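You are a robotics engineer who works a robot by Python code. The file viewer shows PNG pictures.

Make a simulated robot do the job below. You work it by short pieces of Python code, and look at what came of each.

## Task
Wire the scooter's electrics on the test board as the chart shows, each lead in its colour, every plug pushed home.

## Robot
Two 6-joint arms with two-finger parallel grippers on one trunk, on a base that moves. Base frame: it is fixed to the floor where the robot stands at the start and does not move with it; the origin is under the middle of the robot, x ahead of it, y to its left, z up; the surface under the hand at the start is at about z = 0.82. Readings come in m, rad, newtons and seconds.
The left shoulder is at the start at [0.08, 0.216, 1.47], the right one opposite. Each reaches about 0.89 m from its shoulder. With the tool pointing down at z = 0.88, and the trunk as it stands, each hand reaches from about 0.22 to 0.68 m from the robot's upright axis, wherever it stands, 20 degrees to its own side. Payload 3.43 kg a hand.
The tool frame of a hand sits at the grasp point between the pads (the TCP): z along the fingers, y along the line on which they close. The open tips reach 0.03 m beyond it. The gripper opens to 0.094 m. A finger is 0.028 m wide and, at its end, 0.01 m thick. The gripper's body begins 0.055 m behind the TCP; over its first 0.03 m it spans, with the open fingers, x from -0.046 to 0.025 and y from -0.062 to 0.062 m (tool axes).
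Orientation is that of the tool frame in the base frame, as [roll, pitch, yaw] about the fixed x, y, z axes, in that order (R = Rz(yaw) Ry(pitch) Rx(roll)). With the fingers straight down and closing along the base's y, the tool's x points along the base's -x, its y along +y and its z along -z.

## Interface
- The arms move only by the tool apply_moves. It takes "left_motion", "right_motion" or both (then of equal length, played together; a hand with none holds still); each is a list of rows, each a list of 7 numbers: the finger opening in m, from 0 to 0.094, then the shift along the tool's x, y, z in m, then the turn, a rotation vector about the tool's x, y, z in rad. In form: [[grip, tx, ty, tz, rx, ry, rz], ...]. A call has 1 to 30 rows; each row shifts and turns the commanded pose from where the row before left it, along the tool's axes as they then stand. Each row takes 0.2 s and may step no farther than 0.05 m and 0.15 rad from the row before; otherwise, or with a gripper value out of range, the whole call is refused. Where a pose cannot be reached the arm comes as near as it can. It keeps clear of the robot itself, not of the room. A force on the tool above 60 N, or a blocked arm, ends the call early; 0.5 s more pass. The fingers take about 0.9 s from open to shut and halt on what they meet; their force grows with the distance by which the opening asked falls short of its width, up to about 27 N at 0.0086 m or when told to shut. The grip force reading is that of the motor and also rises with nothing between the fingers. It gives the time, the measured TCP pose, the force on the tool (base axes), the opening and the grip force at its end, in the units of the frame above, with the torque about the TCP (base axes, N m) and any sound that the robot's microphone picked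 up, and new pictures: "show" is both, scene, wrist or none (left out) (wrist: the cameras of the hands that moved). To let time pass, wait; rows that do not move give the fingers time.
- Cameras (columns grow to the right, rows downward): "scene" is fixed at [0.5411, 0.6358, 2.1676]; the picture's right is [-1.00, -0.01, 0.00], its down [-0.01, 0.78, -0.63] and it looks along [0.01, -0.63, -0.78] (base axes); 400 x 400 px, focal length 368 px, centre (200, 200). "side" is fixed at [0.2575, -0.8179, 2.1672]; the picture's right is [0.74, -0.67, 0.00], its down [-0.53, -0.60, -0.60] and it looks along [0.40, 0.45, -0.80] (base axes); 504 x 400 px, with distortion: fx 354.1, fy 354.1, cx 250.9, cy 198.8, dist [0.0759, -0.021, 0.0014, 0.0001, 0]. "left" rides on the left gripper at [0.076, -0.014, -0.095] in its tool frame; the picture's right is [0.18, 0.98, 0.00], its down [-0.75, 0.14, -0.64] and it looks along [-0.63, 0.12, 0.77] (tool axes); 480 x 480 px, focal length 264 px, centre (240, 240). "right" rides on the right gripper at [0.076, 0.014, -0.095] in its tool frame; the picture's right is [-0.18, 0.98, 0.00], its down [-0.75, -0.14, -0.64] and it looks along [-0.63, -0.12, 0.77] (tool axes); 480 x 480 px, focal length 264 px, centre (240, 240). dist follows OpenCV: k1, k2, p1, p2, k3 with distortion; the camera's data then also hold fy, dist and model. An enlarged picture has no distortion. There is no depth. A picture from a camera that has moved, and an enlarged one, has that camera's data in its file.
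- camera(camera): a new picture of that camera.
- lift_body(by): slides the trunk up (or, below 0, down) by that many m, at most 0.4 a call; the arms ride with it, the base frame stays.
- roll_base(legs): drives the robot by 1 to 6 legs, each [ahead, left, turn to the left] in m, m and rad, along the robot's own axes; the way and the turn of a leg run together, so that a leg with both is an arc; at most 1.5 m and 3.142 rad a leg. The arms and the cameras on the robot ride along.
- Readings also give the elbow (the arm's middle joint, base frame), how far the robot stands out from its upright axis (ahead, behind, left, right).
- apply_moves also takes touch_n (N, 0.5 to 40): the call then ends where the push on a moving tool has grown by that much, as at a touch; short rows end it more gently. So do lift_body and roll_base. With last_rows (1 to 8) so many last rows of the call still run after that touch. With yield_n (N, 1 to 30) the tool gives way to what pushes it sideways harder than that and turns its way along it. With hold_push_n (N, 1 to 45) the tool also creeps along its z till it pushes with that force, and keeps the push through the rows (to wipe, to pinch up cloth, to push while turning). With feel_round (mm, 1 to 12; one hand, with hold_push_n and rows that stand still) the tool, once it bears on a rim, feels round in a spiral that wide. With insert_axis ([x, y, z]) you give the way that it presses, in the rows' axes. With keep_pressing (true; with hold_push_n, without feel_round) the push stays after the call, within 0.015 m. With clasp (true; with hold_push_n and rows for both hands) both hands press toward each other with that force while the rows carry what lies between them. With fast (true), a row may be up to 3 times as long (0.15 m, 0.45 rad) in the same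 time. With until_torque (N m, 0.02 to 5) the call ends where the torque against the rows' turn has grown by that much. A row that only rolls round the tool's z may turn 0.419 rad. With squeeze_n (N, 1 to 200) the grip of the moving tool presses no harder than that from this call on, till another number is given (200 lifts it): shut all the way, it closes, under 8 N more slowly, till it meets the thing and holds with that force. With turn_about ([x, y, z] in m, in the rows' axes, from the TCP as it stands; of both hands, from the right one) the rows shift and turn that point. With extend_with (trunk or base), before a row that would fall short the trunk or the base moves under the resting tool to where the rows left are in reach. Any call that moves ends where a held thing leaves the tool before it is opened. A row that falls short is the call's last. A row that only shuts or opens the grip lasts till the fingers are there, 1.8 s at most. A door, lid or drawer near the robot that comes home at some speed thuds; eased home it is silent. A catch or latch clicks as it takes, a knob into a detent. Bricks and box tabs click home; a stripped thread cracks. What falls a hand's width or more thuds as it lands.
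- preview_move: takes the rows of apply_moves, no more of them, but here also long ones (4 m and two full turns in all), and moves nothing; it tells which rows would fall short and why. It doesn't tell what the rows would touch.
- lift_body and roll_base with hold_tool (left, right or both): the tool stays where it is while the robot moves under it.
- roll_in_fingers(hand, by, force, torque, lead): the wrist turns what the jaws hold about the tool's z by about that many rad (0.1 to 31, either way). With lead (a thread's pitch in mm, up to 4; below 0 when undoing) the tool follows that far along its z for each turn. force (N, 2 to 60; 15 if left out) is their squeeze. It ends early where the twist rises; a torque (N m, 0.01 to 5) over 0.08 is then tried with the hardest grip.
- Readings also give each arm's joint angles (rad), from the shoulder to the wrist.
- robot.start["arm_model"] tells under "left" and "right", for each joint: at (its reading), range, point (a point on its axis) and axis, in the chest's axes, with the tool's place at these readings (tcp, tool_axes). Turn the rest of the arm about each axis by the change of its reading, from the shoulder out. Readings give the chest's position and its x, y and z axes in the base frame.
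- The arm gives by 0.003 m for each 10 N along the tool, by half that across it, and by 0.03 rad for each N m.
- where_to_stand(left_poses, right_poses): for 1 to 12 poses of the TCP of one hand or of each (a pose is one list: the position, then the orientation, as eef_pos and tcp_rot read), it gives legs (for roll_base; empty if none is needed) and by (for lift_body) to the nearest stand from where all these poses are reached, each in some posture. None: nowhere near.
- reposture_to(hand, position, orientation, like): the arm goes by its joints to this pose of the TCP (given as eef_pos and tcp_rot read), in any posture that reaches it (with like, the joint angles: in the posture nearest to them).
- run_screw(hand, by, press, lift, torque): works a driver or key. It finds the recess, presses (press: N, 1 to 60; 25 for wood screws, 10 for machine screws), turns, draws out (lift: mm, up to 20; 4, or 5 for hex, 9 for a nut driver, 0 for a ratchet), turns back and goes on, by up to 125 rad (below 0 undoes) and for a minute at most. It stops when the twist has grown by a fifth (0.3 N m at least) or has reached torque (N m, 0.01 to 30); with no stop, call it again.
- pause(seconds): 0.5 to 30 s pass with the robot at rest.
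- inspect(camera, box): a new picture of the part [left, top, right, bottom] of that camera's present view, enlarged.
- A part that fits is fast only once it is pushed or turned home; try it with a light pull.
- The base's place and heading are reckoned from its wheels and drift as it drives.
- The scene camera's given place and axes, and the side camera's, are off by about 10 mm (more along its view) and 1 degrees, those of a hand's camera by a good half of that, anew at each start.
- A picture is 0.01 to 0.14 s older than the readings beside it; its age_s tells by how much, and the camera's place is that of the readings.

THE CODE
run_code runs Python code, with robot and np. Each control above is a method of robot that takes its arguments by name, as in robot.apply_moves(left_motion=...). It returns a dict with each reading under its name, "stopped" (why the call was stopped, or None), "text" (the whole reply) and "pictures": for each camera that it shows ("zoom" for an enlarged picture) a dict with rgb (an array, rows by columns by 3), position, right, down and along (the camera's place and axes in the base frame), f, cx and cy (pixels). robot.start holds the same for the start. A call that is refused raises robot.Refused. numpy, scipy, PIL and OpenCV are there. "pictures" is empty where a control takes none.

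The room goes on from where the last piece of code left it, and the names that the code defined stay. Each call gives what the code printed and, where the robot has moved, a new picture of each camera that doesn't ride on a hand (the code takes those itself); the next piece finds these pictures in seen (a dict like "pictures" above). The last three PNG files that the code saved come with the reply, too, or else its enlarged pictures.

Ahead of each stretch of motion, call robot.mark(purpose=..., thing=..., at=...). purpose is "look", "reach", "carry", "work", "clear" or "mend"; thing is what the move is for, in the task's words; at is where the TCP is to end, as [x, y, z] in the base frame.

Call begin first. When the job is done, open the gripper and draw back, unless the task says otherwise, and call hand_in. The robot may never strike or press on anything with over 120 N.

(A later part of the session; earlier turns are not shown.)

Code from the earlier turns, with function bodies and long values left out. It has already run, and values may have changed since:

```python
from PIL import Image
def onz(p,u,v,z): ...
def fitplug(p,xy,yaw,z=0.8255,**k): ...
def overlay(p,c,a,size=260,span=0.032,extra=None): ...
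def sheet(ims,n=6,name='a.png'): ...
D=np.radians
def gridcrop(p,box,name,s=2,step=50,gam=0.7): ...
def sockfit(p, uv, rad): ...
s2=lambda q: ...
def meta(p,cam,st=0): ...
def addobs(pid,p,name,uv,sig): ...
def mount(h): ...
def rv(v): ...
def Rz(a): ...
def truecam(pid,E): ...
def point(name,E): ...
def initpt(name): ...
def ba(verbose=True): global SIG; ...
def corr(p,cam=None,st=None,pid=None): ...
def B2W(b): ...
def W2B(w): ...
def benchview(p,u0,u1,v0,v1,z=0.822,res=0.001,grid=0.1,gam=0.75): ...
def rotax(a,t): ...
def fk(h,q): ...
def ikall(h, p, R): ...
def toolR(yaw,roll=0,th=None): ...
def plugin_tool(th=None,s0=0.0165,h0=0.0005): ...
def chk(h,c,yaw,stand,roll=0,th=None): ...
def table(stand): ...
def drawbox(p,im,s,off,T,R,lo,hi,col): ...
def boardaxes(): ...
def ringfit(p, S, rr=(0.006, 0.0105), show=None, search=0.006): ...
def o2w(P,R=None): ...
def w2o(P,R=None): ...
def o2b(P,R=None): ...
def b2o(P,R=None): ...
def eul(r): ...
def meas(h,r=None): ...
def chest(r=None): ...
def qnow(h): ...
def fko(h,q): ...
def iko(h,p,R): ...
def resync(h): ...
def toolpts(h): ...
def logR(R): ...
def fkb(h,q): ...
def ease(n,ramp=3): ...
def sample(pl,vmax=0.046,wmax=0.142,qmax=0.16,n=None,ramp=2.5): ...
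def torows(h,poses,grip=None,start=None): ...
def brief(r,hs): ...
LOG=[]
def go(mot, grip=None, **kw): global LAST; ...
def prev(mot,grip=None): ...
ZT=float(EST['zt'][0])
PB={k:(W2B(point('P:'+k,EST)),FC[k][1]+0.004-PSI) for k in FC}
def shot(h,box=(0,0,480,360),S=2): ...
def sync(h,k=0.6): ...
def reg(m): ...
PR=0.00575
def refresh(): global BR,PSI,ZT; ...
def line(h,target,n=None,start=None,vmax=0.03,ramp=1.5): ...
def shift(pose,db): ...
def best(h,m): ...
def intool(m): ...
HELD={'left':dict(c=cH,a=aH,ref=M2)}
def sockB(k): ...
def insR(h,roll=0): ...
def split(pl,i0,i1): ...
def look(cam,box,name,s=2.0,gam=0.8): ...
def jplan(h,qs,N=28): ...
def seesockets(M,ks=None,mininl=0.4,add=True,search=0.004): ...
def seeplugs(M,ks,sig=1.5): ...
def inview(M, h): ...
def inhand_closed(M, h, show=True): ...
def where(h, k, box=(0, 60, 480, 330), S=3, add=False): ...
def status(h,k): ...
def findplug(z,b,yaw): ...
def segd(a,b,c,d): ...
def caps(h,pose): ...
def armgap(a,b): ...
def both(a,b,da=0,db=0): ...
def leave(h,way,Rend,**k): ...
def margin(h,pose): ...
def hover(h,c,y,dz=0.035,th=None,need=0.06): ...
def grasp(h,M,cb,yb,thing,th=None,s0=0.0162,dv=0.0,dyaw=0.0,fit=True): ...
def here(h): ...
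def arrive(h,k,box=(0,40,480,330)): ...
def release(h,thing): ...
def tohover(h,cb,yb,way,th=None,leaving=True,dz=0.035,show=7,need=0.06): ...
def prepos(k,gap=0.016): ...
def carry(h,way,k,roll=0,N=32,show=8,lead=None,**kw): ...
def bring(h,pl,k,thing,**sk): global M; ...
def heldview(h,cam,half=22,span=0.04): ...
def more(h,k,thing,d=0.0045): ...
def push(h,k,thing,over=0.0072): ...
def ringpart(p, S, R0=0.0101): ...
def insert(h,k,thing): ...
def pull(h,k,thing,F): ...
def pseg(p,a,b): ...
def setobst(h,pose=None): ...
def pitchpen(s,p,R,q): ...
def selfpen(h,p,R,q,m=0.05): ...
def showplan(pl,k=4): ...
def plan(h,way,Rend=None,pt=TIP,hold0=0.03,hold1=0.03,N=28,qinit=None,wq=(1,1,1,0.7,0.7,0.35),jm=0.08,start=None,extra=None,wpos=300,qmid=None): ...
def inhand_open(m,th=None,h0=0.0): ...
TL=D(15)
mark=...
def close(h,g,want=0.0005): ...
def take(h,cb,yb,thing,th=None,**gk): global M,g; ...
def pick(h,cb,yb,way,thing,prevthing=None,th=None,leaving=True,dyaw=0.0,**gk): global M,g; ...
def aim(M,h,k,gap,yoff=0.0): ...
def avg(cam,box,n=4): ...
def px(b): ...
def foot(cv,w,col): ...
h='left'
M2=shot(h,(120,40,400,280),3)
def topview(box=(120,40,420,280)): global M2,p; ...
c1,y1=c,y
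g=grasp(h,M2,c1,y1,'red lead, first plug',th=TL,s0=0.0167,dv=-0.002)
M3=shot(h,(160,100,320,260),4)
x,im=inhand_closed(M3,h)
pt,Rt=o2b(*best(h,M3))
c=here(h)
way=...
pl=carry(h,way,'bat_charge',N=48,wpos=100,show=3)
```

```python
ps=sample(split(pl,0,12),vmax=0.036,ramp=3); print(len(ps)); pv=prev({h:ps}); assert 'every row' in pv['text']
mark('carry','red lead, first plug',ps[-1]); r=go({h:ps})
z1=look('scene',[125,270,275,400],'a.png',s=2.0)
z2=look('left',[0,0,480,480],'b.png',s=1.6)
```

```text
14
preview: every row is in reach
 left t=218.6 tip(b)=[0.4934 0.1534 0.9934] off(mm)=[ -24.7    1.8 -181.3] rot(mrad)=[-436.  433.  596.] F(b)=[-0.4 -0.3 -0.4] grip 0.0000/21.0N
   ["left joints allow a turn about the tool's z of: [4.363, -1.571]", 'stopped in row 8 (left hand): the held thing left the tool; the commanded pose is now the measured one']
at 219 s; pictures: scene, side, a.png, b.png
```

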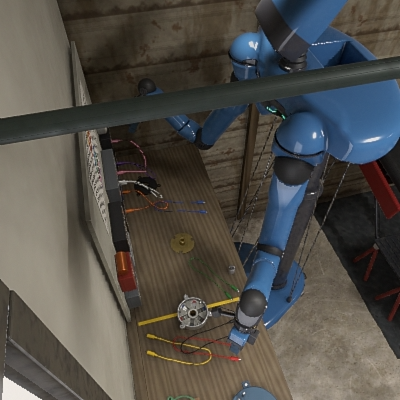

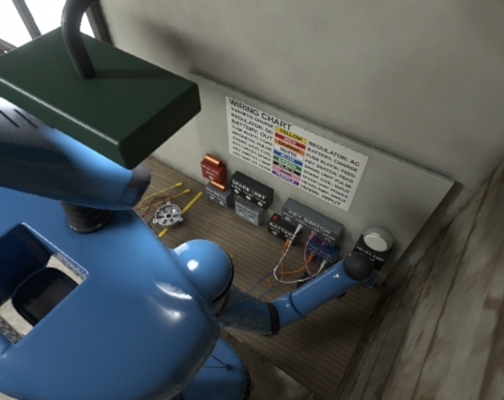

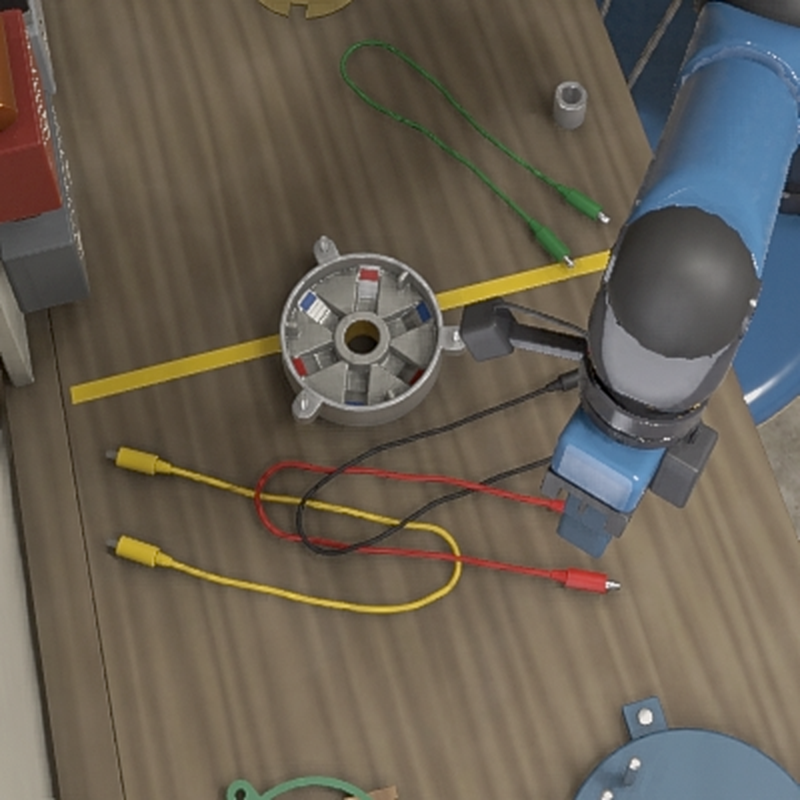

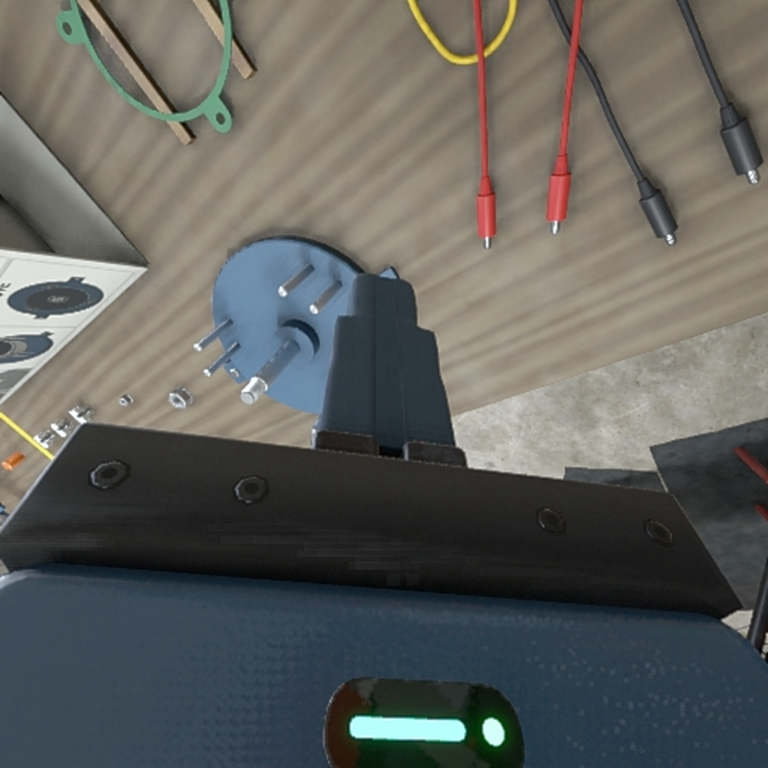

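```python
print(r['text'][:1500])
z=avg('scene',[205,355,255,390]); 
b=W2B(onz(z1,593/2,580/2,ZT+PR)); print(b)
c,y,im=findplug(z,b,D(158)); print(c.round(4),np.degrees(y).round(1)); Image.fromarray(im).save('a.png'); PB['red1']=(c,y)
```

```text
time: 218.6
left_eef_pos: [0.4358, 0.2651, 1.0222]
left_tcp_rot: [-2.853, -0.012, -0.556]
left_contact_force: [-0.3, -0.4, -0.4]
left_wrist_torque: [0.01, 0.06, -0.02]
left_grip_width: 0.0
left_grasp_force: 21.0
left_joint angles: [0.97, 0.073, 0.0, 2.131, 0.068, -1.922, 1.421]
left_elbow: [0.3026, -0.0415, 1.0608]
right_eef_pos: [0.8459, -0.6832, 1.0942]
right_tcp_rot: [-3.059, 0.418, -2.924]
right_contact_force: [0.1, 0.1, 0.1]
right_wrist_torque: [0.01, 0.02, 0.0]
right_grip_width: 0.0296
right_grasp_force: 0.1
right_joint angles: [0.637, 0.349, 0.0, 1.972, 0.185, -1.925, -0.51]
right_elbow: [0.5218, -0.5846, 1.0907]
left joints allow a turn about the tool's z of: [4.363, -1.571]
trunk travel left (down, up): [-0.751, 0.089]
robot x, y, heading: [0.2494, -0.3287, 0.232]
stands out: [0.524, 0.41, 0.577, 0.524]
chest position: [0.2521, -0.3292, 1.4188]
chest axes: [[0.9735, 0.2286, -0.0006], [-0.2286, 0.9735, -0.0002], [0.0006, 0.0003, 1.0]]
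stops so far: 1
stopped in row 8 (left hand): the held thing left the tool; the commanded pose is now the measured one
[0.4698 0.1364 0.8253]
[0.4742 0.1355 0.8253] 155.5
at 219 s; pictures: a.png
```

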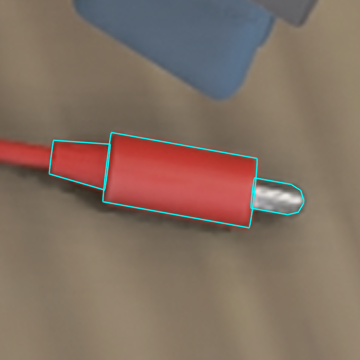

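```python
MEND=[False]
def mark(purpose,thing,pose): robot.mark(purpose='mend' if MEND[0] else purpose,thing=thing,at=[round(float(x),4) for x in pose[0]])
MEND[0]=True
ok=pick('left',c,y,[],'red lead, first plug',th=TL,leaving=False,s0=0.0165)
MEND[0]=False; print(ok)
```

```text
plan left: len 0.14 err 0.000 jm 0.06 cost 0.2 end q [ 0.78  0.12  1.63 -0.25 -1.85  1.9 ]
7
preview: every row is in reach
 left t=220.4 tip(b)=[0.4799 0.1333 0.8576] off(mm)=[-0.3  0.6 -0.6] rot(mrad)=[-0.  4. -4.] F(b)=[ 0.1  0.3 -0.4] grip 0.0297/0.1N
   ["left joints allow a turn about the tool's z of: [4.887, -1.047]"]
plug [0.475  0.1359 0.8253] 155.2 moved [0.8 0.4 0. ] -0.3
margin 0.271
 left t=223.2 tip(b)=[0.4784 0.1333 0.8235] off(mm)=[ 0.7 -1.3  4.3] rot(mrad)=[-1.  2.  0.] F(b)=[ 0.5 -0.1  0.3] grip 0.0297/0.5N
   ["left joints allow a turn about the tool's z of: [4.887, -1.047]", "stopped in row 12 (left hand): the force on the tool changed by as much as was asked; the commanded pose now lies on the row's line, as far along as the tool got"]
corner above bench (mm) -0.48
seat [ 1.83 -1.12  0.06]
 left t=223.6 tip(b)=[0.4757 0.1334 0.8232] off(mm)=[-1.5 -0.5  0.4] rot(mrad)=[0. 0. 0.] F(b)=[ 0.  -2.2  0. ] grip 0.0299/0.2N
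   ["left joints allow a turn about the tool's z of: [4.887, -1.047]"]
seat [ 0.89 -0.48  0.05]
 left t=224.6 tip(b)=[0.4759 0.1336 0.8232] off(mm)=[-1.3 -0.3  0.4] rot(mrad)=[ 2. -1. -1.] F(b)=[0.7 1.4 1.4] grip 0.0103/26.7N
   ["left joints allow a turn about the tool's z of: [4.887, -1.047]"]
True
at 225 s; pictures: scene, side, b.png, a.png
```

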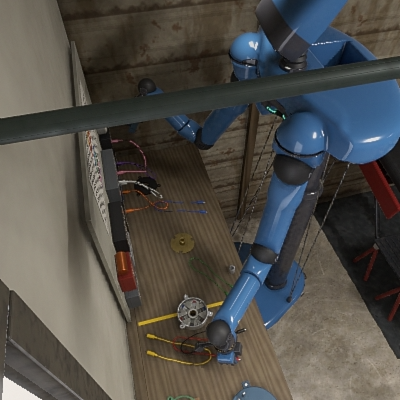

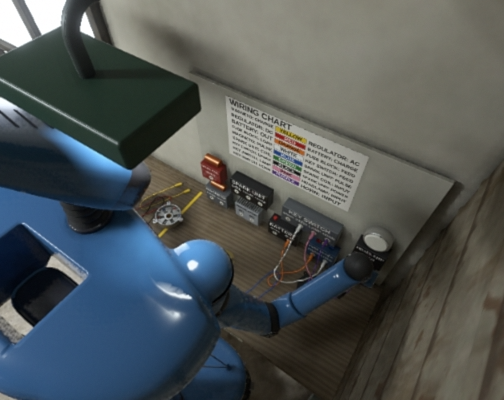

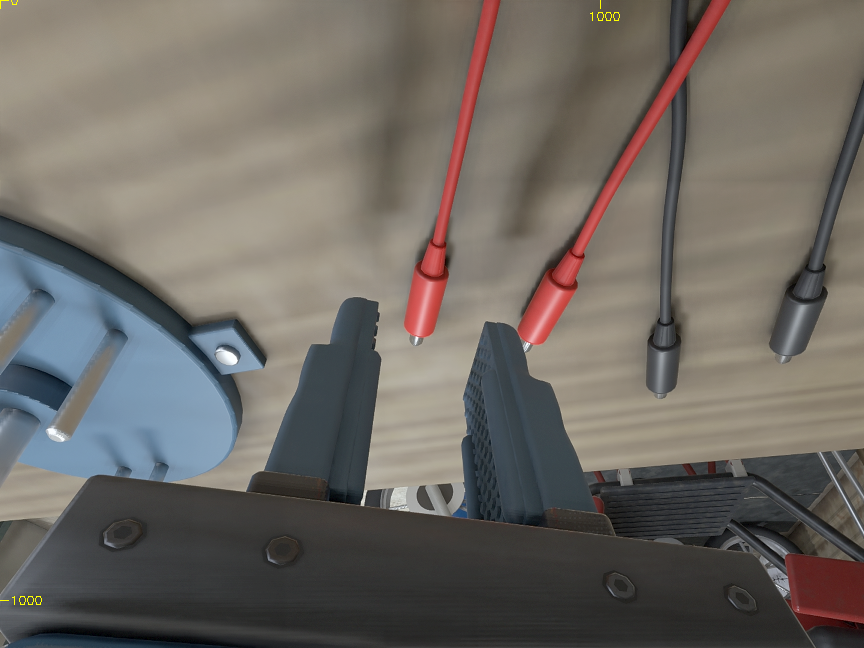

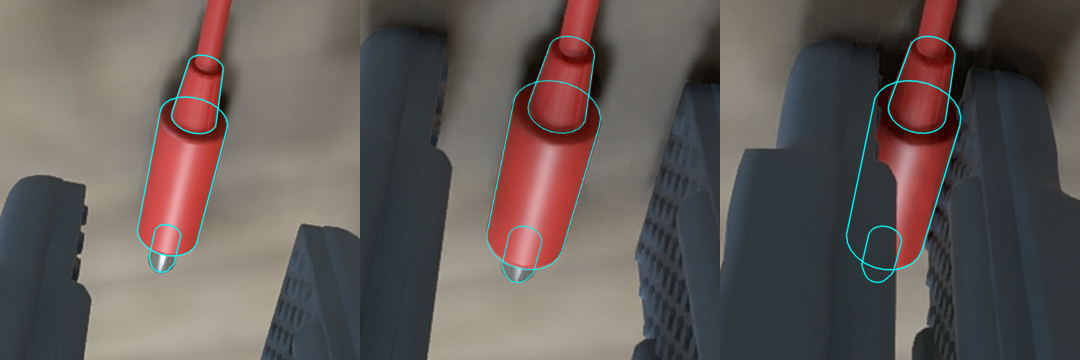

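```python
setobst(h); c=here(h); print(c)
way=[c+[0.006,0.002,0.04],[0.52,0.15,1.05],[0.57,0.14,1.28],[0.60,0.05,1.385],[0.63,-0.13,1.385],[0.645,-0.20,1.32],[0.645,-0.30,1.17],[0.65,-0.43,0.99]]
pl=carry(h,way,'bat_charge',N=48,wpos=100,show=0,hold0=0.06)
ps=sample(split(pl,0,4),vmax=0.02,ramp=2); print(len(ps)); pv=prev({h:ps}); assert 'every row' in pv['text']
mark('carry','red lead, first plug',ps[-1]); r=go({h:ps})
M3=shot(h,(160,100,320,260),3); x,im=inhand_closed(M3,h); print(x*1000); Image.fromarray(im).save('b.png')
Image.fromarray(heldview(h,'scene')).save('c.png')
z1=look('scene',[150,310,260,390],'a.png',s=2.0)
```

```text
[0.4735 0.1353 0.8251]
plan left: len 1.47 err 0.001 jm 0.08 cost 13.4 end q [-0.65  0.52  1.07 -0.16 -1.39  0.69]
8
preview: every row is in reach
 left t=226.6 tip(b)=[0.4975 0.1426 0.944 ] off(mm)=[-1.7  1.   0.4] rot(mrad)=[-6. -2.  5.] F(b)=[ 1.  -0.1 -0.5] grip 0.0103/27.1N
   ["left joints allow a turn about the tool's z of: [4.538, -1.222]"]
[-0.0278  0.1288]
at 227 s; pictures: scene, side, b.png, c.png, a.png
```

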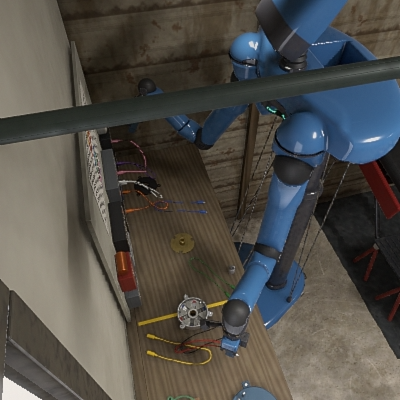

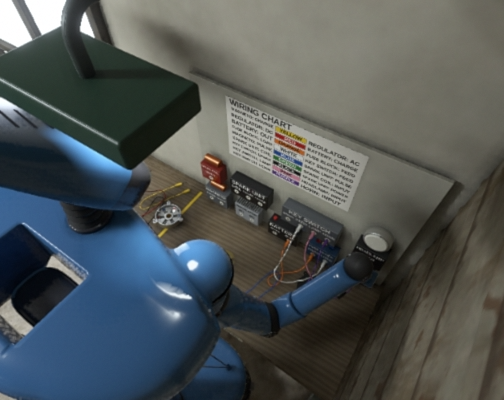

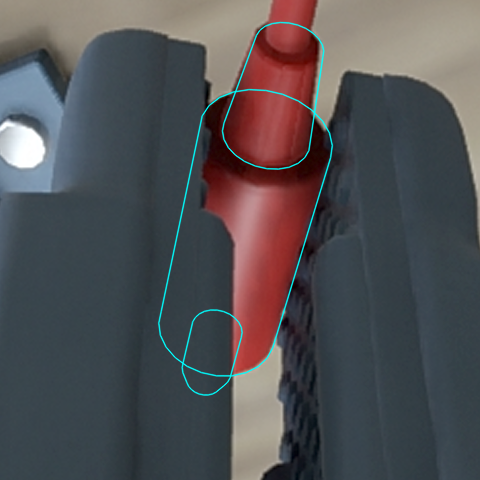

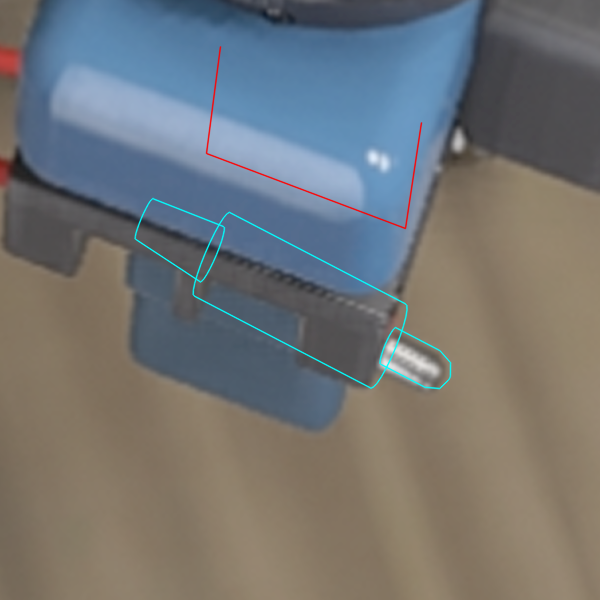

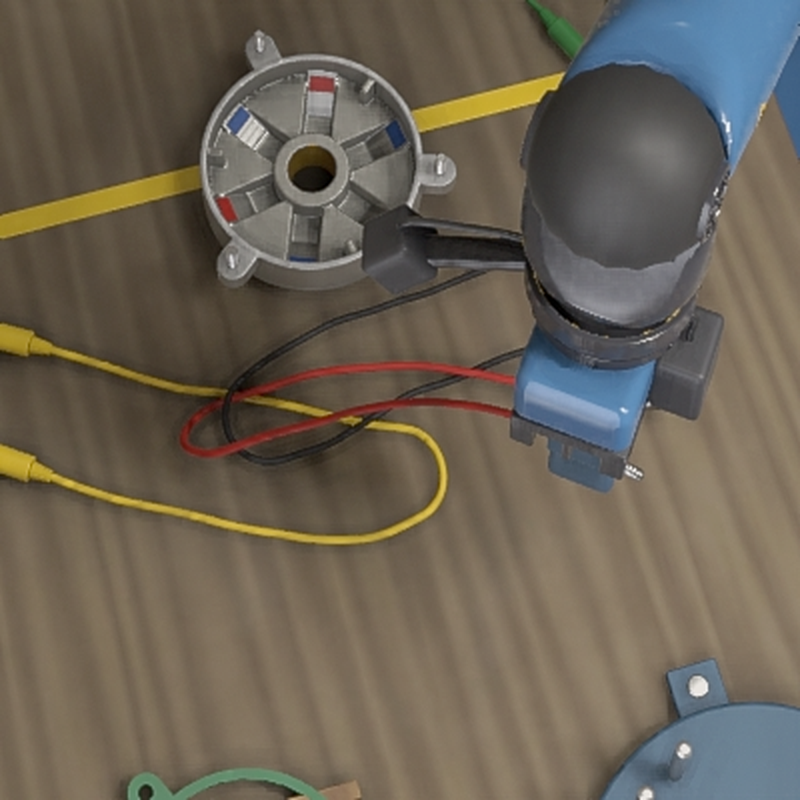

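```python
way=[[0.56,0.145,1.06],[0.645,0.12,1.26],[0.665,0.05,1.375],[0.665,-0.12,1.385],[0.66,-0.20,1.32],[0.655,-0.30,1.17],[0.65,-0.43,0.99]]
pl=carry(h,way,'bat_charge',N=48,wpos=100,show=3,hold0=0)
ps=sample(split(pl,0,14),vmax=0.033,ramp=3); print(len(ps)); pv=prev({h:ps}); assert 'every row' in pv['text']
mark('carry','red lead, first plug',ps[-1]); r=go({h:ps})
z1=look('scene',[115,280,265,400],'a.png',s=2.0)
z2=look('side',[120,130,230,260],'b.png',s=1.6)
```

```text
plan left: len 1.34 err 0.001 jm 0.08 cost 8.5 end q [-0.65  0.52  1.07 -0.16 -1.39  0.69]
   0 tip [0.499 0.142 0.944] z [ 0.04  0.15 -0.99] x [ 0.8  -0.59 -0.05] q [ 0.87  0.09  1.96 -0.07 -1.91  1.63] wr [0.49 0.11 1.18]
   3 tip [0.541 0.142 1.016] z [ 0.27  0.19 -0.94] x [ 0.61 -0.79  0.01] q [ 0.87  0.13  2.13  0.08 -1.93  1.42] wr [0.48 0.1  1.24]
   6 tip [0.578 0.141 1.091] z [ 0.49  0.22 -0.85] x [ 0.4  -0.92 -0.01] q [ 0.89  0.19  2.25  0.24 -1.92  1.26] wr [0.46 0.09 1.29]
   9 tip [0.614 0.133 1.166] z [ 0.68  0.21 -0.71] x [ 0.2  -0.98 -0.09] q [ 0.9   0.27  2.33  0.42 -1.88  1.13] wr [0.45 0.09 1.33]
  12 tip [0.642 0.12  1.243] z [ 0.83  0.16 -0.54] x [ 0.04 -0.97 -0.23] q [ 0.91  0.36  2.37  0.59 -1.81  1.03] wr [0.45 0.08 1.37]
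  15 tip [0.658 0.094 1.321] z [ 0.93  0.07 -0.36] x [-0.08 -0.92 -0.39] q [ 0.92  0.45  2.41  0.77 -1.74  0.93] wr [0.44 0.08 1.4 ]
  18 tip [0.665 0.036 1.374] z [ 0.97 -0.11 -0.23] x [-0.22 -0.81 -0.54] q [ 0.89  0.51  2.46  0.96 -1.71  0.84] wr [0.44 0.06 1.43]
  21 tip [ 0.665 -0.047  1.38 ] z [ 0.91 -0.36 -0.21] x [-0.41 -0.68 -0.61] q [ 0.81  0.51  2.48  1.14 -1.72  0.76] wr [0.45 0.04 1.43]
  24 tip [ 0.663 -0.13   1.38 ] z [ 0.79 -0.58 -0.2 ] x [-0.55 -0.52 -0.66] q [ 0.66  0.5   2.49  1.25 -1.72  0.68] wr [0.48 0.01 1.43]
  27 tip [ 0.659 -0.193  1.328] z [ 0.63 -0.72 -0.29] x [-0.71 -0.38 -0.6 ] q [ 0.52  0.41  2.45  1.27 -1.79  0.62] wr [ 0.51 -0.02  1.4 ]
  30 tip [ 0.655 -0.243  1.262] z [ 0.48 -0.78 -0.41] x [-0.84 -0.26 -0.49] q [ 0.37  0.32  2.38  1.2  -1.87  0.56] wr [ 0.54 -0.06  1.36]
  33 tip [ 0.652 -0.287  1.191] z [ 0.33 -0.78 -0.53] x [-0.93 -0.15 -0.35] q [ 0.22  0.25  2.28  1.08 -1.91  0.51] wr [ 0.58 -0.1   1.32]
  36 tip [ 0.65  -0.334  1.122] z [ 0.18 -0.74 -0.65] x [-0.98 -0.05 -0.21] q [ 0.04  0.22  2.15  0.91 -1.93  0.47] wr [ 0.61 -0.16  1.27]
  39 tip [ 0.647 -0.384  1.055] z [ 0.04 -0.63 -0.77] x [-0.99  0.04 -0.09] q [-0.15  0.24  1.98  0.71 -1.92  0.45] wr [ 0.64 -0.24  1.24]
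  42 tip [ 0.646 -0.432  0.987] z [-0.04 -0.45 -0.89] x [-1.    0.09  0.  ] q [-0.34  0.3   1.75  0.47 -1.88  0.47] wr [ 0.66 -0.33  1.2 ]
  45 tip [ 0.665 -0.479  0.92 ] z [ 0.01 -0.23 -0.97] x [-1.    0.04 -0.02] q [-0.53  0.4   1.45  0.19 -1.7   0.55] wr [ 0.66 -0.42  1.15]
  48 tip [ 0.72  -0.498  0.866] z [ 0.26  0.   -0.97] x [-0.97  0.   -0.26] q [-0.65  0.52  1.07 -0.16 -1.39  0.69] wr [ 0.66 -0.5   1.09]
14
preview: every row is in reach
 left t=229.9 tip(b)=[0.6514 0.1065 1.2955] off(mm)=[-2.3  1.8  0.1] rot(mrad)=[-5.  1. -1.] F(b)=[-0.   0.2 -0.4] grip 0.0103/27.2N
   ["left joints allow a turn about the tool's z of: [3.84, -1.92]"]
at 232 s; pictures: scene, side, a.png, b.png
```

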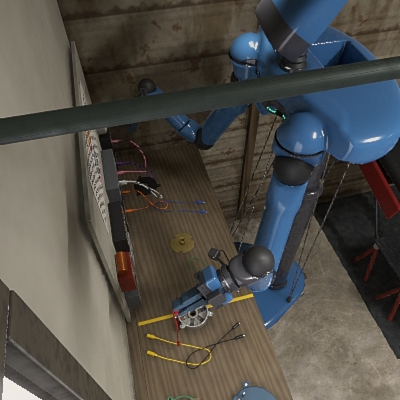

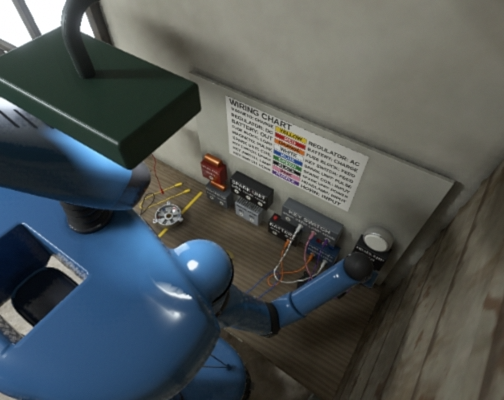

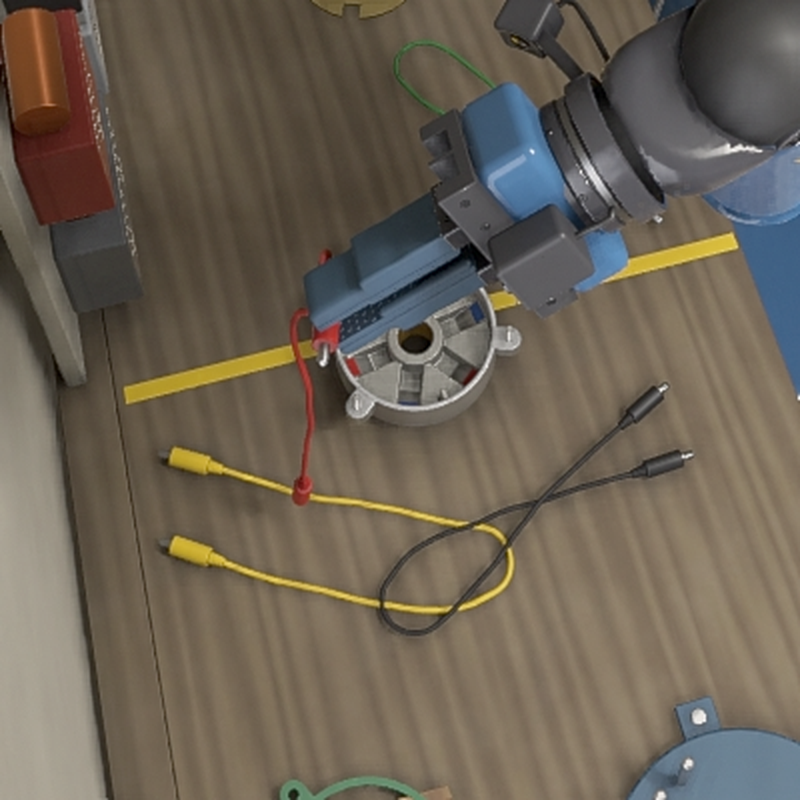

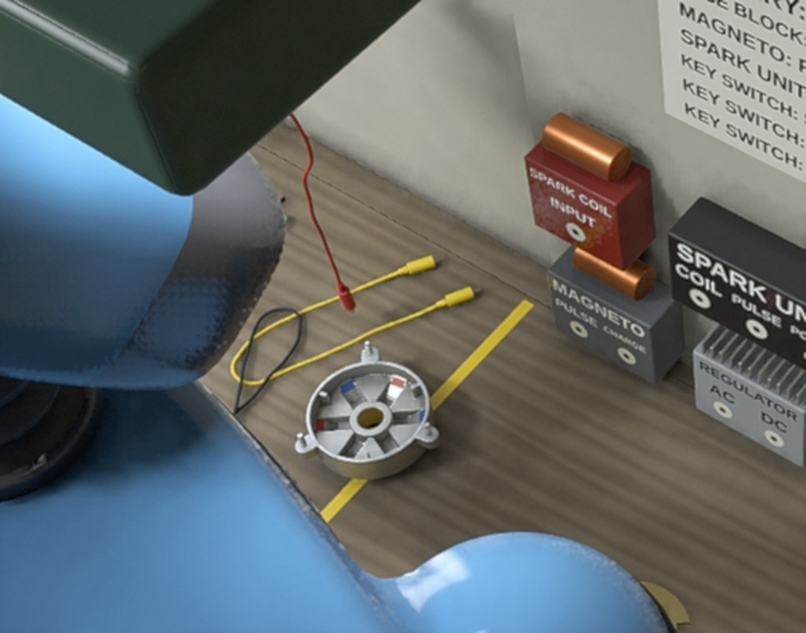

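```python
way=[[0.665,0.05,1.37],[0.67,-0.10,1.385],[0.67,-0.19,1.32],[0.66,-0.29,1.17],[0.65,-0.43,0.99]]
pl=carry(h,way,'bat_charge',N=40,wpos=100,show=5,hold0=0)
bring(h,pl,'bat_charge','red lead, first plug',vmax=0.042,ramp=3)
z1=look('scene',[110,190,250,330],'b.png',s=2.0)
```

```text
plan left: len 0.94 err 0.001 jm 0.08 cost 4.5 end q [-0.65  0.52  1.07 -0.16 -1.39  0.69]
   0 tip [0.654 0.105 1.296] z [ 0.9   0.11 -0.42] x [-0.05 -0.94 -0.34] q [ 0.92  0.42  2.4   0.71 -1.77  0.96] wr [0.44 0.08 1.39]
   5 tip [0.667 0.026 1.372] z [ 0.96 -0.13 -0.24] x [-0.24 -0.82 -0.53] q [ 0.88  0.51  2.47  0.96 -1.72  0.86] wr [0.44 0.06 1.43]
  10 tip [ 0.669 -0.091  1.382] z [ 0.86 -0.47 -0.21] x [-0.49 -0.62 -0.61] q [ 0.72  0.51  2.49  1.18 -1.73  0.77] wr [0.47 0.02 1.43]
  15 tip [ 0.668 -0.187  1.324] z [ 0.66 -0.68 -0.32] x [-0.71 -0.44 -0.55] q [ 0.51  0.42  2.44  1.21 -1.8   0.68] wr [ 0.51 -0.03  1.4 ]
  20 tip [ 0.662 -0.254  1.229] z [ 0.45 -0.75 -0.48] x [-0.88 -0.28 -0.38] q [ 0.31  0.29  2.35  1.1  -1.89  0.61] wr [ 0.56 -0.08  1.34]
  25 tip [ 0.654 -0.319  1.132] z [ 0.23 -0.73 -0.65] x [-0.97 -0.14 -0.2 ] q [ 0.08  0.22  2.19  0.91 -1.93  0.54] wr [ 0.6  -0.15  1.28]
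  30 tip [ 0.647 -0.392  1.041] z [ 0.04 -0.58 -0.81] x [-1.    0.01 -0.05] q [-0.19  0.25  1.95  0.64 -1.92  0.5 ] wr [ 0.64 -0.25  1.23]
  35 tip [ 0.654 -0.461  0.947] z [-0.02 -0.31 -0.95] x [-1.    0.05  0.  ] q [-0.47  0.35  1.59  0.29 -1.79  0.53] wr [ 0.66 -0.39  1.17]
  40 tip [ 0.72  -0.498  0.866] z [ 0.26  0.   -0.97] x [-0.97  0.   -0.26] q [-0.65  0.52  1.07 -0.16 -1.39  0.69] wr [ 0.66 -0.5   1.09]
25
preview: every row is in reach
 left t=239.3 tip(b)=[ 0.7197 -0.4964  0.8691] off(mm)=[-0.   1.9  3.2] rot(mrad)=[-3. -0. -1.] F(b)=[-0.4  0.   0.2] grip 0.0103/26.8N
   ["left joints allow a turn about the tool's z of: [3.665, -2.269]"]
   reg_ac [-0.   -0.12  0.9 ] r 10.00 seen 1.00
   reg_dc [-0.    0.31  0.94] r 10.05 seen 1.00
   bat_out [0.   1.61 1.22] r 10.07 seen 0.78
slip [-0.64  0.3 ] shoulder-socket [-16.84   1.98   2.87] axis [ 1.    -0.001  0.   ] sig [0.34 0.33 0.34]
at 239 s; pictures: scene, side, a.png, b.png
```

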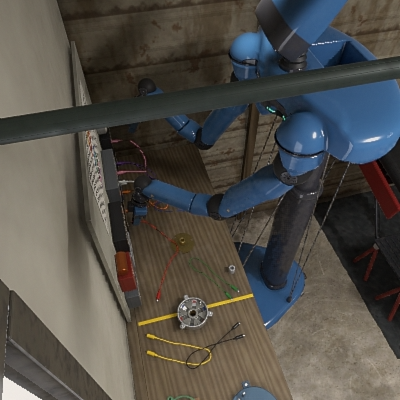

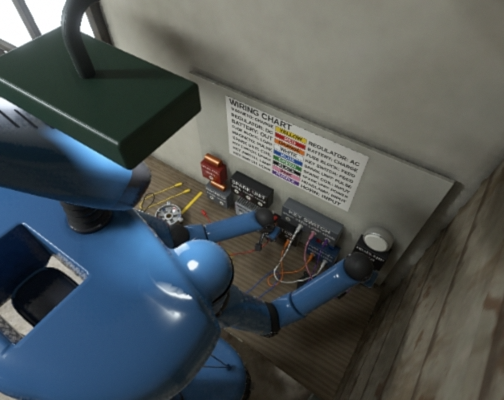

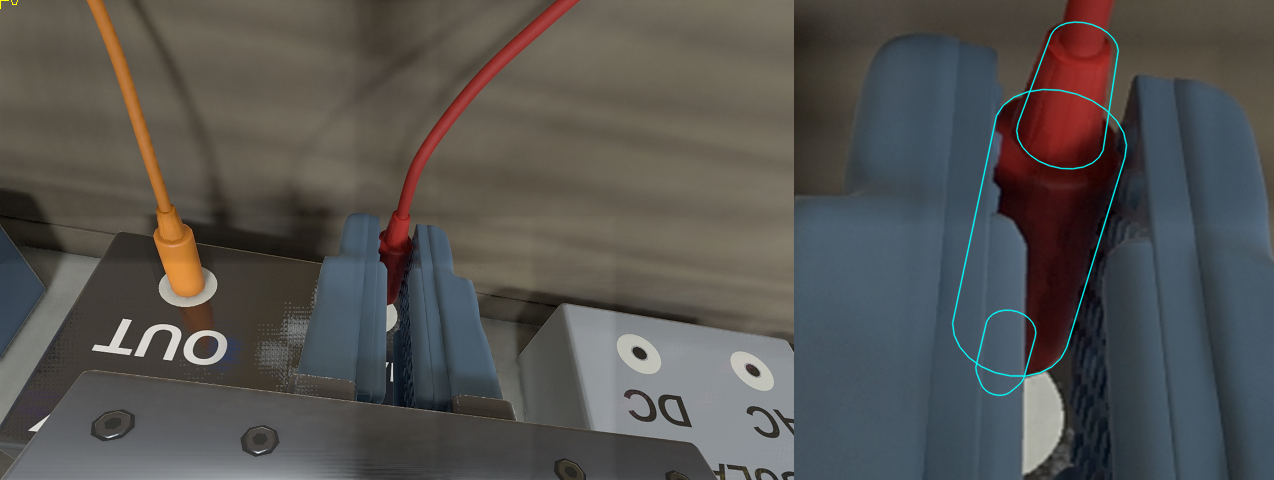

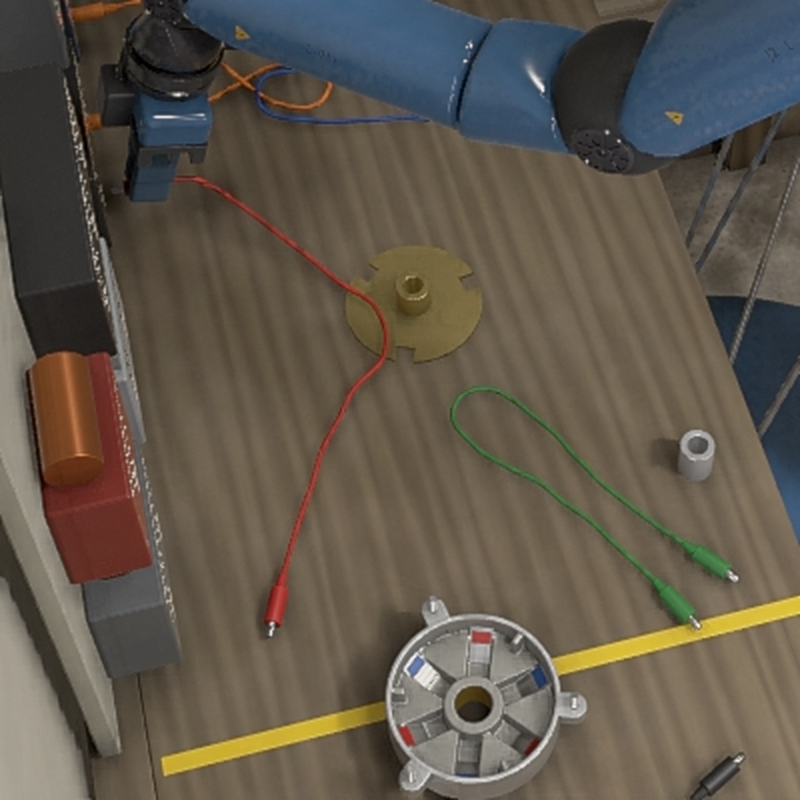

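```python
HELD[h]['dx']=-0.0003
ok=insert(h,'bat_charge','red lead, first plug')
z=avg('scene',[135,275,185,315]); b=W2B(onz(z1,275/2,607/2,ZT+PR)); print(b)
c,y,im=findplug(z,b,D(88)); print(c.round(4),np.degrees(y).round(1)); Image.fromarray(im).save('a.png'); PB['red2']=(c,y)
```

```text
left t=241.7 tip(b)=[ 0.7365 -0.4981  0.8662] off(mm)=[-5.9  1.   1.7] rot(mrad)=[ 3. 11.  1.] F(b)=[-14.1   3.6   3.3] grip 0.0103/26.6N
   ["left joints allow a turn about the tool's z of: [3.665, -2.269]", 'heard: snap']
   reg_dc [-0.   -1.1   0.67] r 10.04 seen 1.00
slip [-0.63 -0.01] shoulder-socket (mm) [ 0.06  0.24 -0.22]
 left t=242.8 tip(b)=[ 0.7366 -0.4981  0.8659] off(mm)=[3.  0.2 0.5] rot(mrad)=[-3. -7.  4.] F(b)=[3.8 0.8 0.3] grip 0.0103/27.3N
   ["left joints allow a turn about the tool's z of: [3.665, -2.269]"]
   reg_dc [ 0.   -0.89  0.17] r 10.04 seen 1.00
slip [-0.51 -0.03] shoulder-socket (mm) [ 0.31  0.39 -0.55]
HOLDS
[ 0.6882 -0.159   0.8254]
[ 0.6873 -0.16    0.8254] 67.4
at 243 s; pictures: scene, side, c.png, a.png
```

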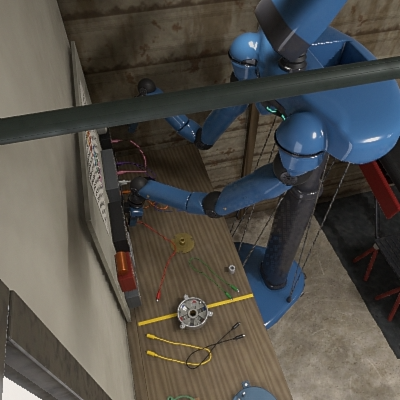

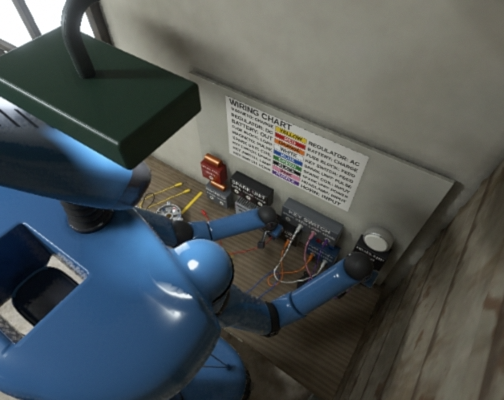

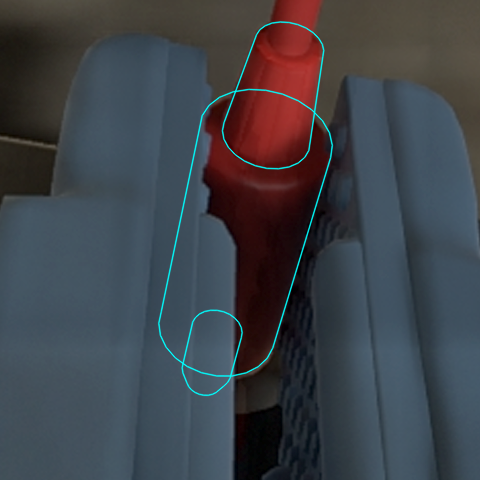

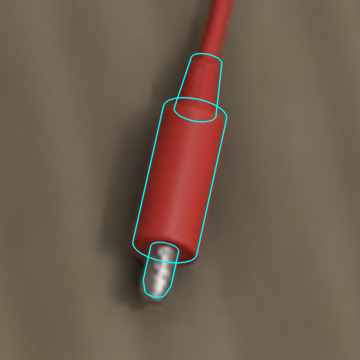

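```python
def clear_u(h,c,y,th):
    ct,a=plugin_tool(th,s0=0.0167,h0=0.0); R=toolR(y,0,th); P=c-R@ct
    T=np.vstack([toolpts(h),[[0.025,0.062,-0.055],[-0.025,0.062,-0.055],[0.025,-0.062,-0.055],[-0.025,-0.062,-0.055]]])@R.T+P
    return T.round(3)
print(clear_u(h,c,y,TL))
ok=pick('left',c,y,[[0.665,-0.34,0.925]],'red lead, second plug',prevthing='red lead, first plug',th=TL,s0=0.0165); print(ok)
```

```text
[[ 0.652 -0.28   0.92 ]
 [ 0.659 -0.266  0.907]
 [ 0.679 -0.139  0.93 ]
 [ 0.708 -0.152  0.93 ]
 [ 0.62  -0.186  0.899]
 [ 0.716 -0.226  0.899]
 [ 0.639 -0.141  0.912]
 [ 0.735 -0.181  0.912]
 [ 0.611 -0.182  0.899]
 [ 0.63  -0.137  0.912]
 [ 0.726 -0.229  0.899]
 [ 0.744 -0.185  0.912]]
plan left: len 0.42 err 0.000 jm 0.06 cost 0.8 end q [-0.11  0.18  1.56 -0.25 -1.66  1.28]
13
preview: every row is in reach
 left t=244.1 tip(b)=[ 0.7353 -0.4979  0.8667] off(mm)=[1.8 0.4 1.3] rot(mrad)=[-1. -6.  4.] F(b)=[-0.1 -0.4  0.4] grip 0.0303/0.2N
   ["left joints allow a turn about the tool's z of: [3.665, -2.269]"]
 left t=247.0 tip(b)=[ 0.6852 -0.1656  0.8582] off(mm)=[ 0.3  0.6 -0. ] rot(mrad)=[-1. -3.  1.] F(b)=[0.9 0.2 0.2] grip 0.0303/0.0N
   ["left joints allow a turn about the tool's z of: [4.189, -1.745]"]
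   mag_pulse [-0.   -1.48  1.06] r 9.96 seen 1.00
   mag_charge [ 0.   -0.57  0.87] r 10.00 seen 1.00
plug [ 0.6874 -0.1603  0.8254] 67.4 moved [ 0.1 -0.3  0. ] 0.0
margin 0.456
 left t=250.1 tip(b)=[ 0.6849 -0.1623  0.8238] off(mm)=[-1.5  0.8  4.6] rot(mrad)=[-1. -3.  0.] F(b)=[-0.2  0.9  1.1] grip 0.0303/0.3N
   ["left joints allow a turn about the tool's z of: [4.189, -1.571]", "stopped in row 13 (left hand): the force on the tool changed by as much as was asked; the commanded pose now lies on the row's line, as far along as the tool got"]
corner above bench (mm) -0.19
seat [ 1.7  -0.69 -0.18]
 left t=250.4 tip(b)=[ 0.6851 -0.1628  0.8227] off(mm)=[-0.2 -1.6 -0.4] rot(mrad)=[1. 2. 1.] F(b)=[-3.3 -1.5  4.1] grip 0.0307/1.0N
   ["left joints allow a turn about the tool's z of: [4.189, -1.571]"]
seat [ 1.47 -0.05 -0.54]
 left t=251.2 tip(b)=[ 0.6842 -0.1615  0.8238] off(mm)=[-1.1 -0.3  0.7] rot(mrad)=[-0.  2.  1.] F(b)=[-2.   0.6  3.1] grip 0.0103/26.9N
   ["left joints allow a turn about the tool's z of: [4.189, -1.571]"]
True
at 251 s; pictures: scene, side, b.png, a.png
```

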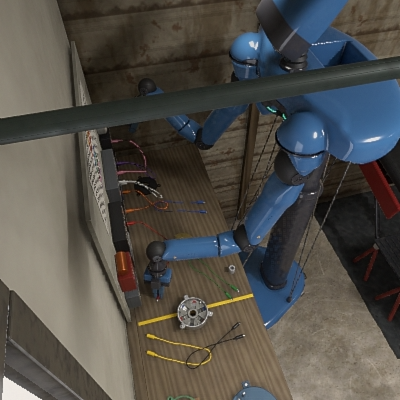

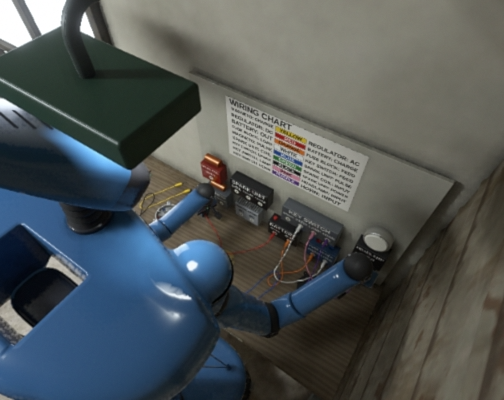

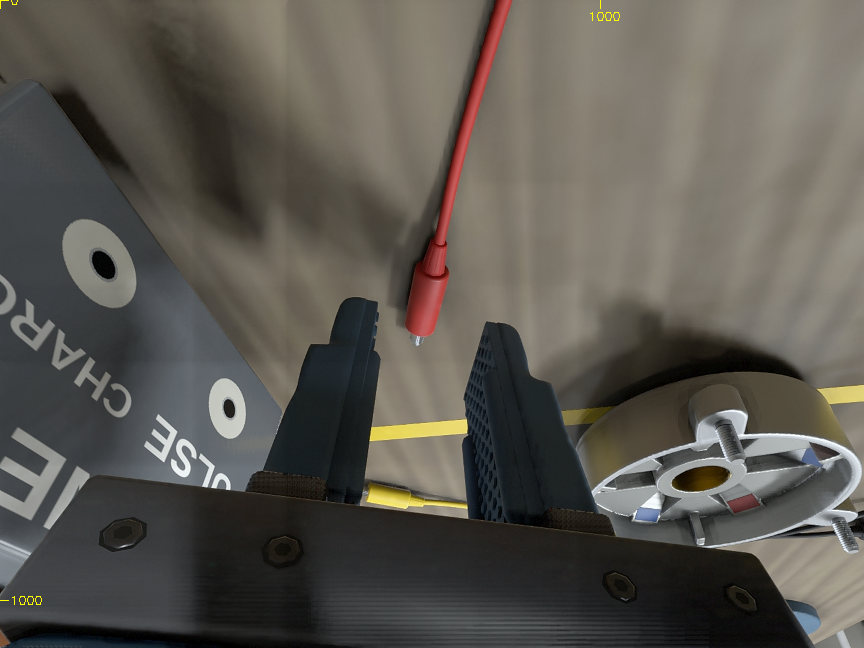

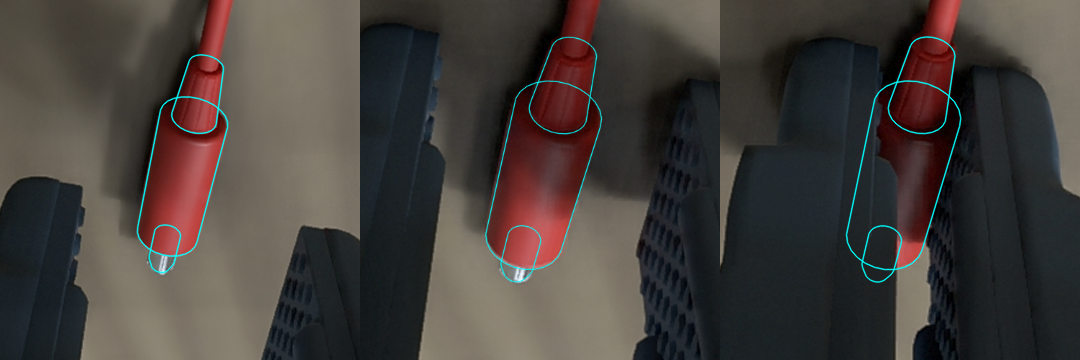

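```python
setobst(h); c=here(h)
pl=carry(h,[c+[-0.008,-0.008,0.04],[0.672,-0.27,0.915],[0.678,-0.35,0.897]],'reg_dc',show=8,hold0=0.04)
bring(h,pl,'reg_dc','red lead, second plug',vmax=0.03,ramp=3)
```

```text
plan left: len 0.31 err 0.000 jm 0.15 cost 0.5 end q [-0.45  0.32  1.39 -0.12 -1.47  0.47]
   0 tip [ 0.685 -0.161  0.823] z [ 0.1   0.24 -0.97] x [-0.37 -0.89 -0.26] q [-0.1   0.18  1.44 -0.25 -1.55  1.29] wr [ 0.66 -0.22  1.05]
   8 tip [ 0.673 -0.195  0.888] z [ 0.09  0.23 -0.97] x [-0.46 -0.86 -0.24] q [-0.18  0.18  1.65 -0.25 -1.78  1.22] wr [ 0.65 -0.25  1.12]
  16 tip [ 0.669 -0.268  0.913] z [ 0.1   0.17 -0.98] x [-0.77 -0.61 -0.19] q [-0.32  0.21  1.69 -0.21 -1.86  0.96] wr [ 0.64 -0.31  1.14]
  24 tip [ 0.673 -0.343  0.898] z [ 0.16  0.08 -0.98] x [-0.96 -0.22 -0.17] q [-0.44  0.24  1.61 -0.15 -1.74  0.66] wr [ 0.64 -0.36  1.13]
  32 tip [ 0.719 -0.381  0.866] z [ 0.26  0.   -0.97] x [-0.97  0.   -0.26] q [-0.45  0.32  1.39 -0.12 -1.47  0.47] wr [ 0.66 -0.38  1.09]
14
preview: every row is in reach
 left t=254.4 tip(b)=[ 0.7199 -0.3816  0.864 ] off(mm)=[ 0.8 -0.7 -1.9] rot(mrad)=[3. 7. 4.] F(b)=[-0.4  0.  -1.2] grip 0.0103/27.2N
   ["left joints allow a turn about the tool's z of: [3.491, -2.443]"]
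   mag_charge [ 0.    1.13 -0.29] r 10.15 seen 1.00
   reg_ac [ 0.    0.64 -0.26] r 10.11 seen 1.00
   bat_charge [-0.   -0.55 -0.28] r 10.26 seen 0.68
slip [-1.03  0.45] shoulder-socket [-15.41  -0.62  -2.49] axis [ 1.     0.003 -0.006] sig [0.33 0.34 0.33]
at 254 s; pictures: scene, side, a.png
```

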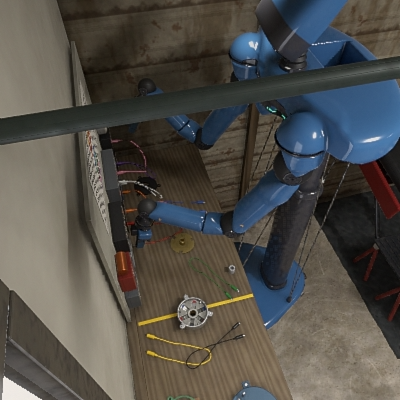

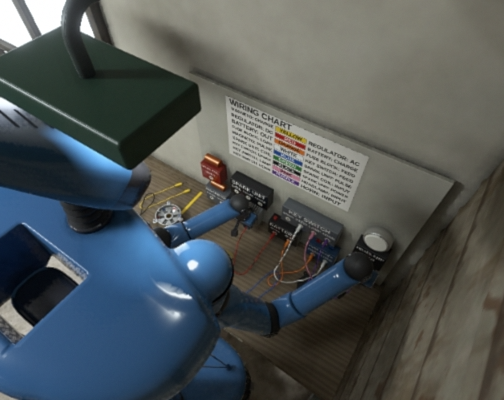

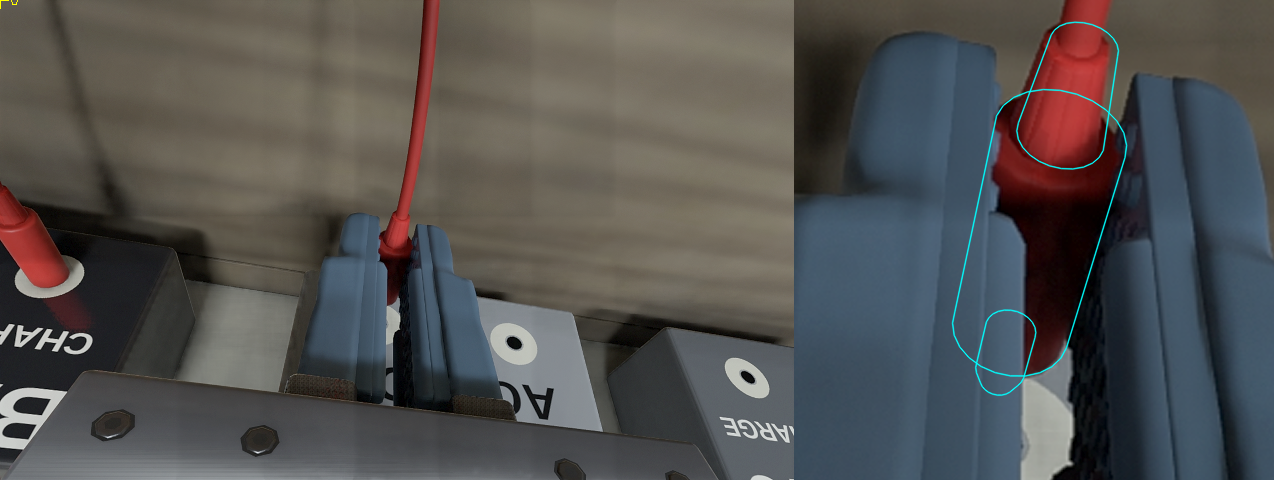

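```python
HELD[h]['dx']=-0.0005
ok=insert(h,'reg_dc','red lead, second plug')
z=avg('scene',[140,310,260,380]); Image.fromarray(benchview(z,0.40,0.79,-0.10,0.19,res=0.0004,grid=0.05)).save('a.png')
z1=look('scene',[110,170,250,310],'b.png',s=2.0)
```

```text
left t=256.7 tip(b)=[ 0.7367 -0.3807  0.8666] off(mm)=[-3.8 -0.1 -0.7] rot(mrad)=[ 0. 17. -6.] F(b)=[-12.   -0.6  -0.8] grip 0.0103/26.8N
   ["left joints allow a turn about the tool's z of: [3.316, -2.443]", 'heard: snap']
   mag_charge [ 0.   -1.2   0.77] r 10.02 seen 0.78
   reg_ac [-0.   -0.15  0.62] r 9.99 seen 1.00
slip [-0.52  0.2 ] shoulder-socket (mm) [ 0.54  0.68 -0.15]
 left t=257.8 tip(b)=[ 0.7368 -0.3807  0.8663] off(mm)=[ 4.   0.  -0.9] rot(mrad)=[-1.  1. -3.] F(b)=[ 3.3  1.  -2.3] grip 0.0103/27.6N
   ["left joints allow a turn about the tool's z of: [3.316, -2.443]"]
   mag_charge [ 0.   -0.41  0.66] r 10.05 seen 0.78
   reg_ac [0.   0.29 0.63] r 10.00 seen 1.00
slip [-0.38  0.24] shoulder-socket (mm) [ 0.84  0.74 -0.43]
HOLDS
at 258 s; pictures: scene, side, c.png, a.png, b.png
```

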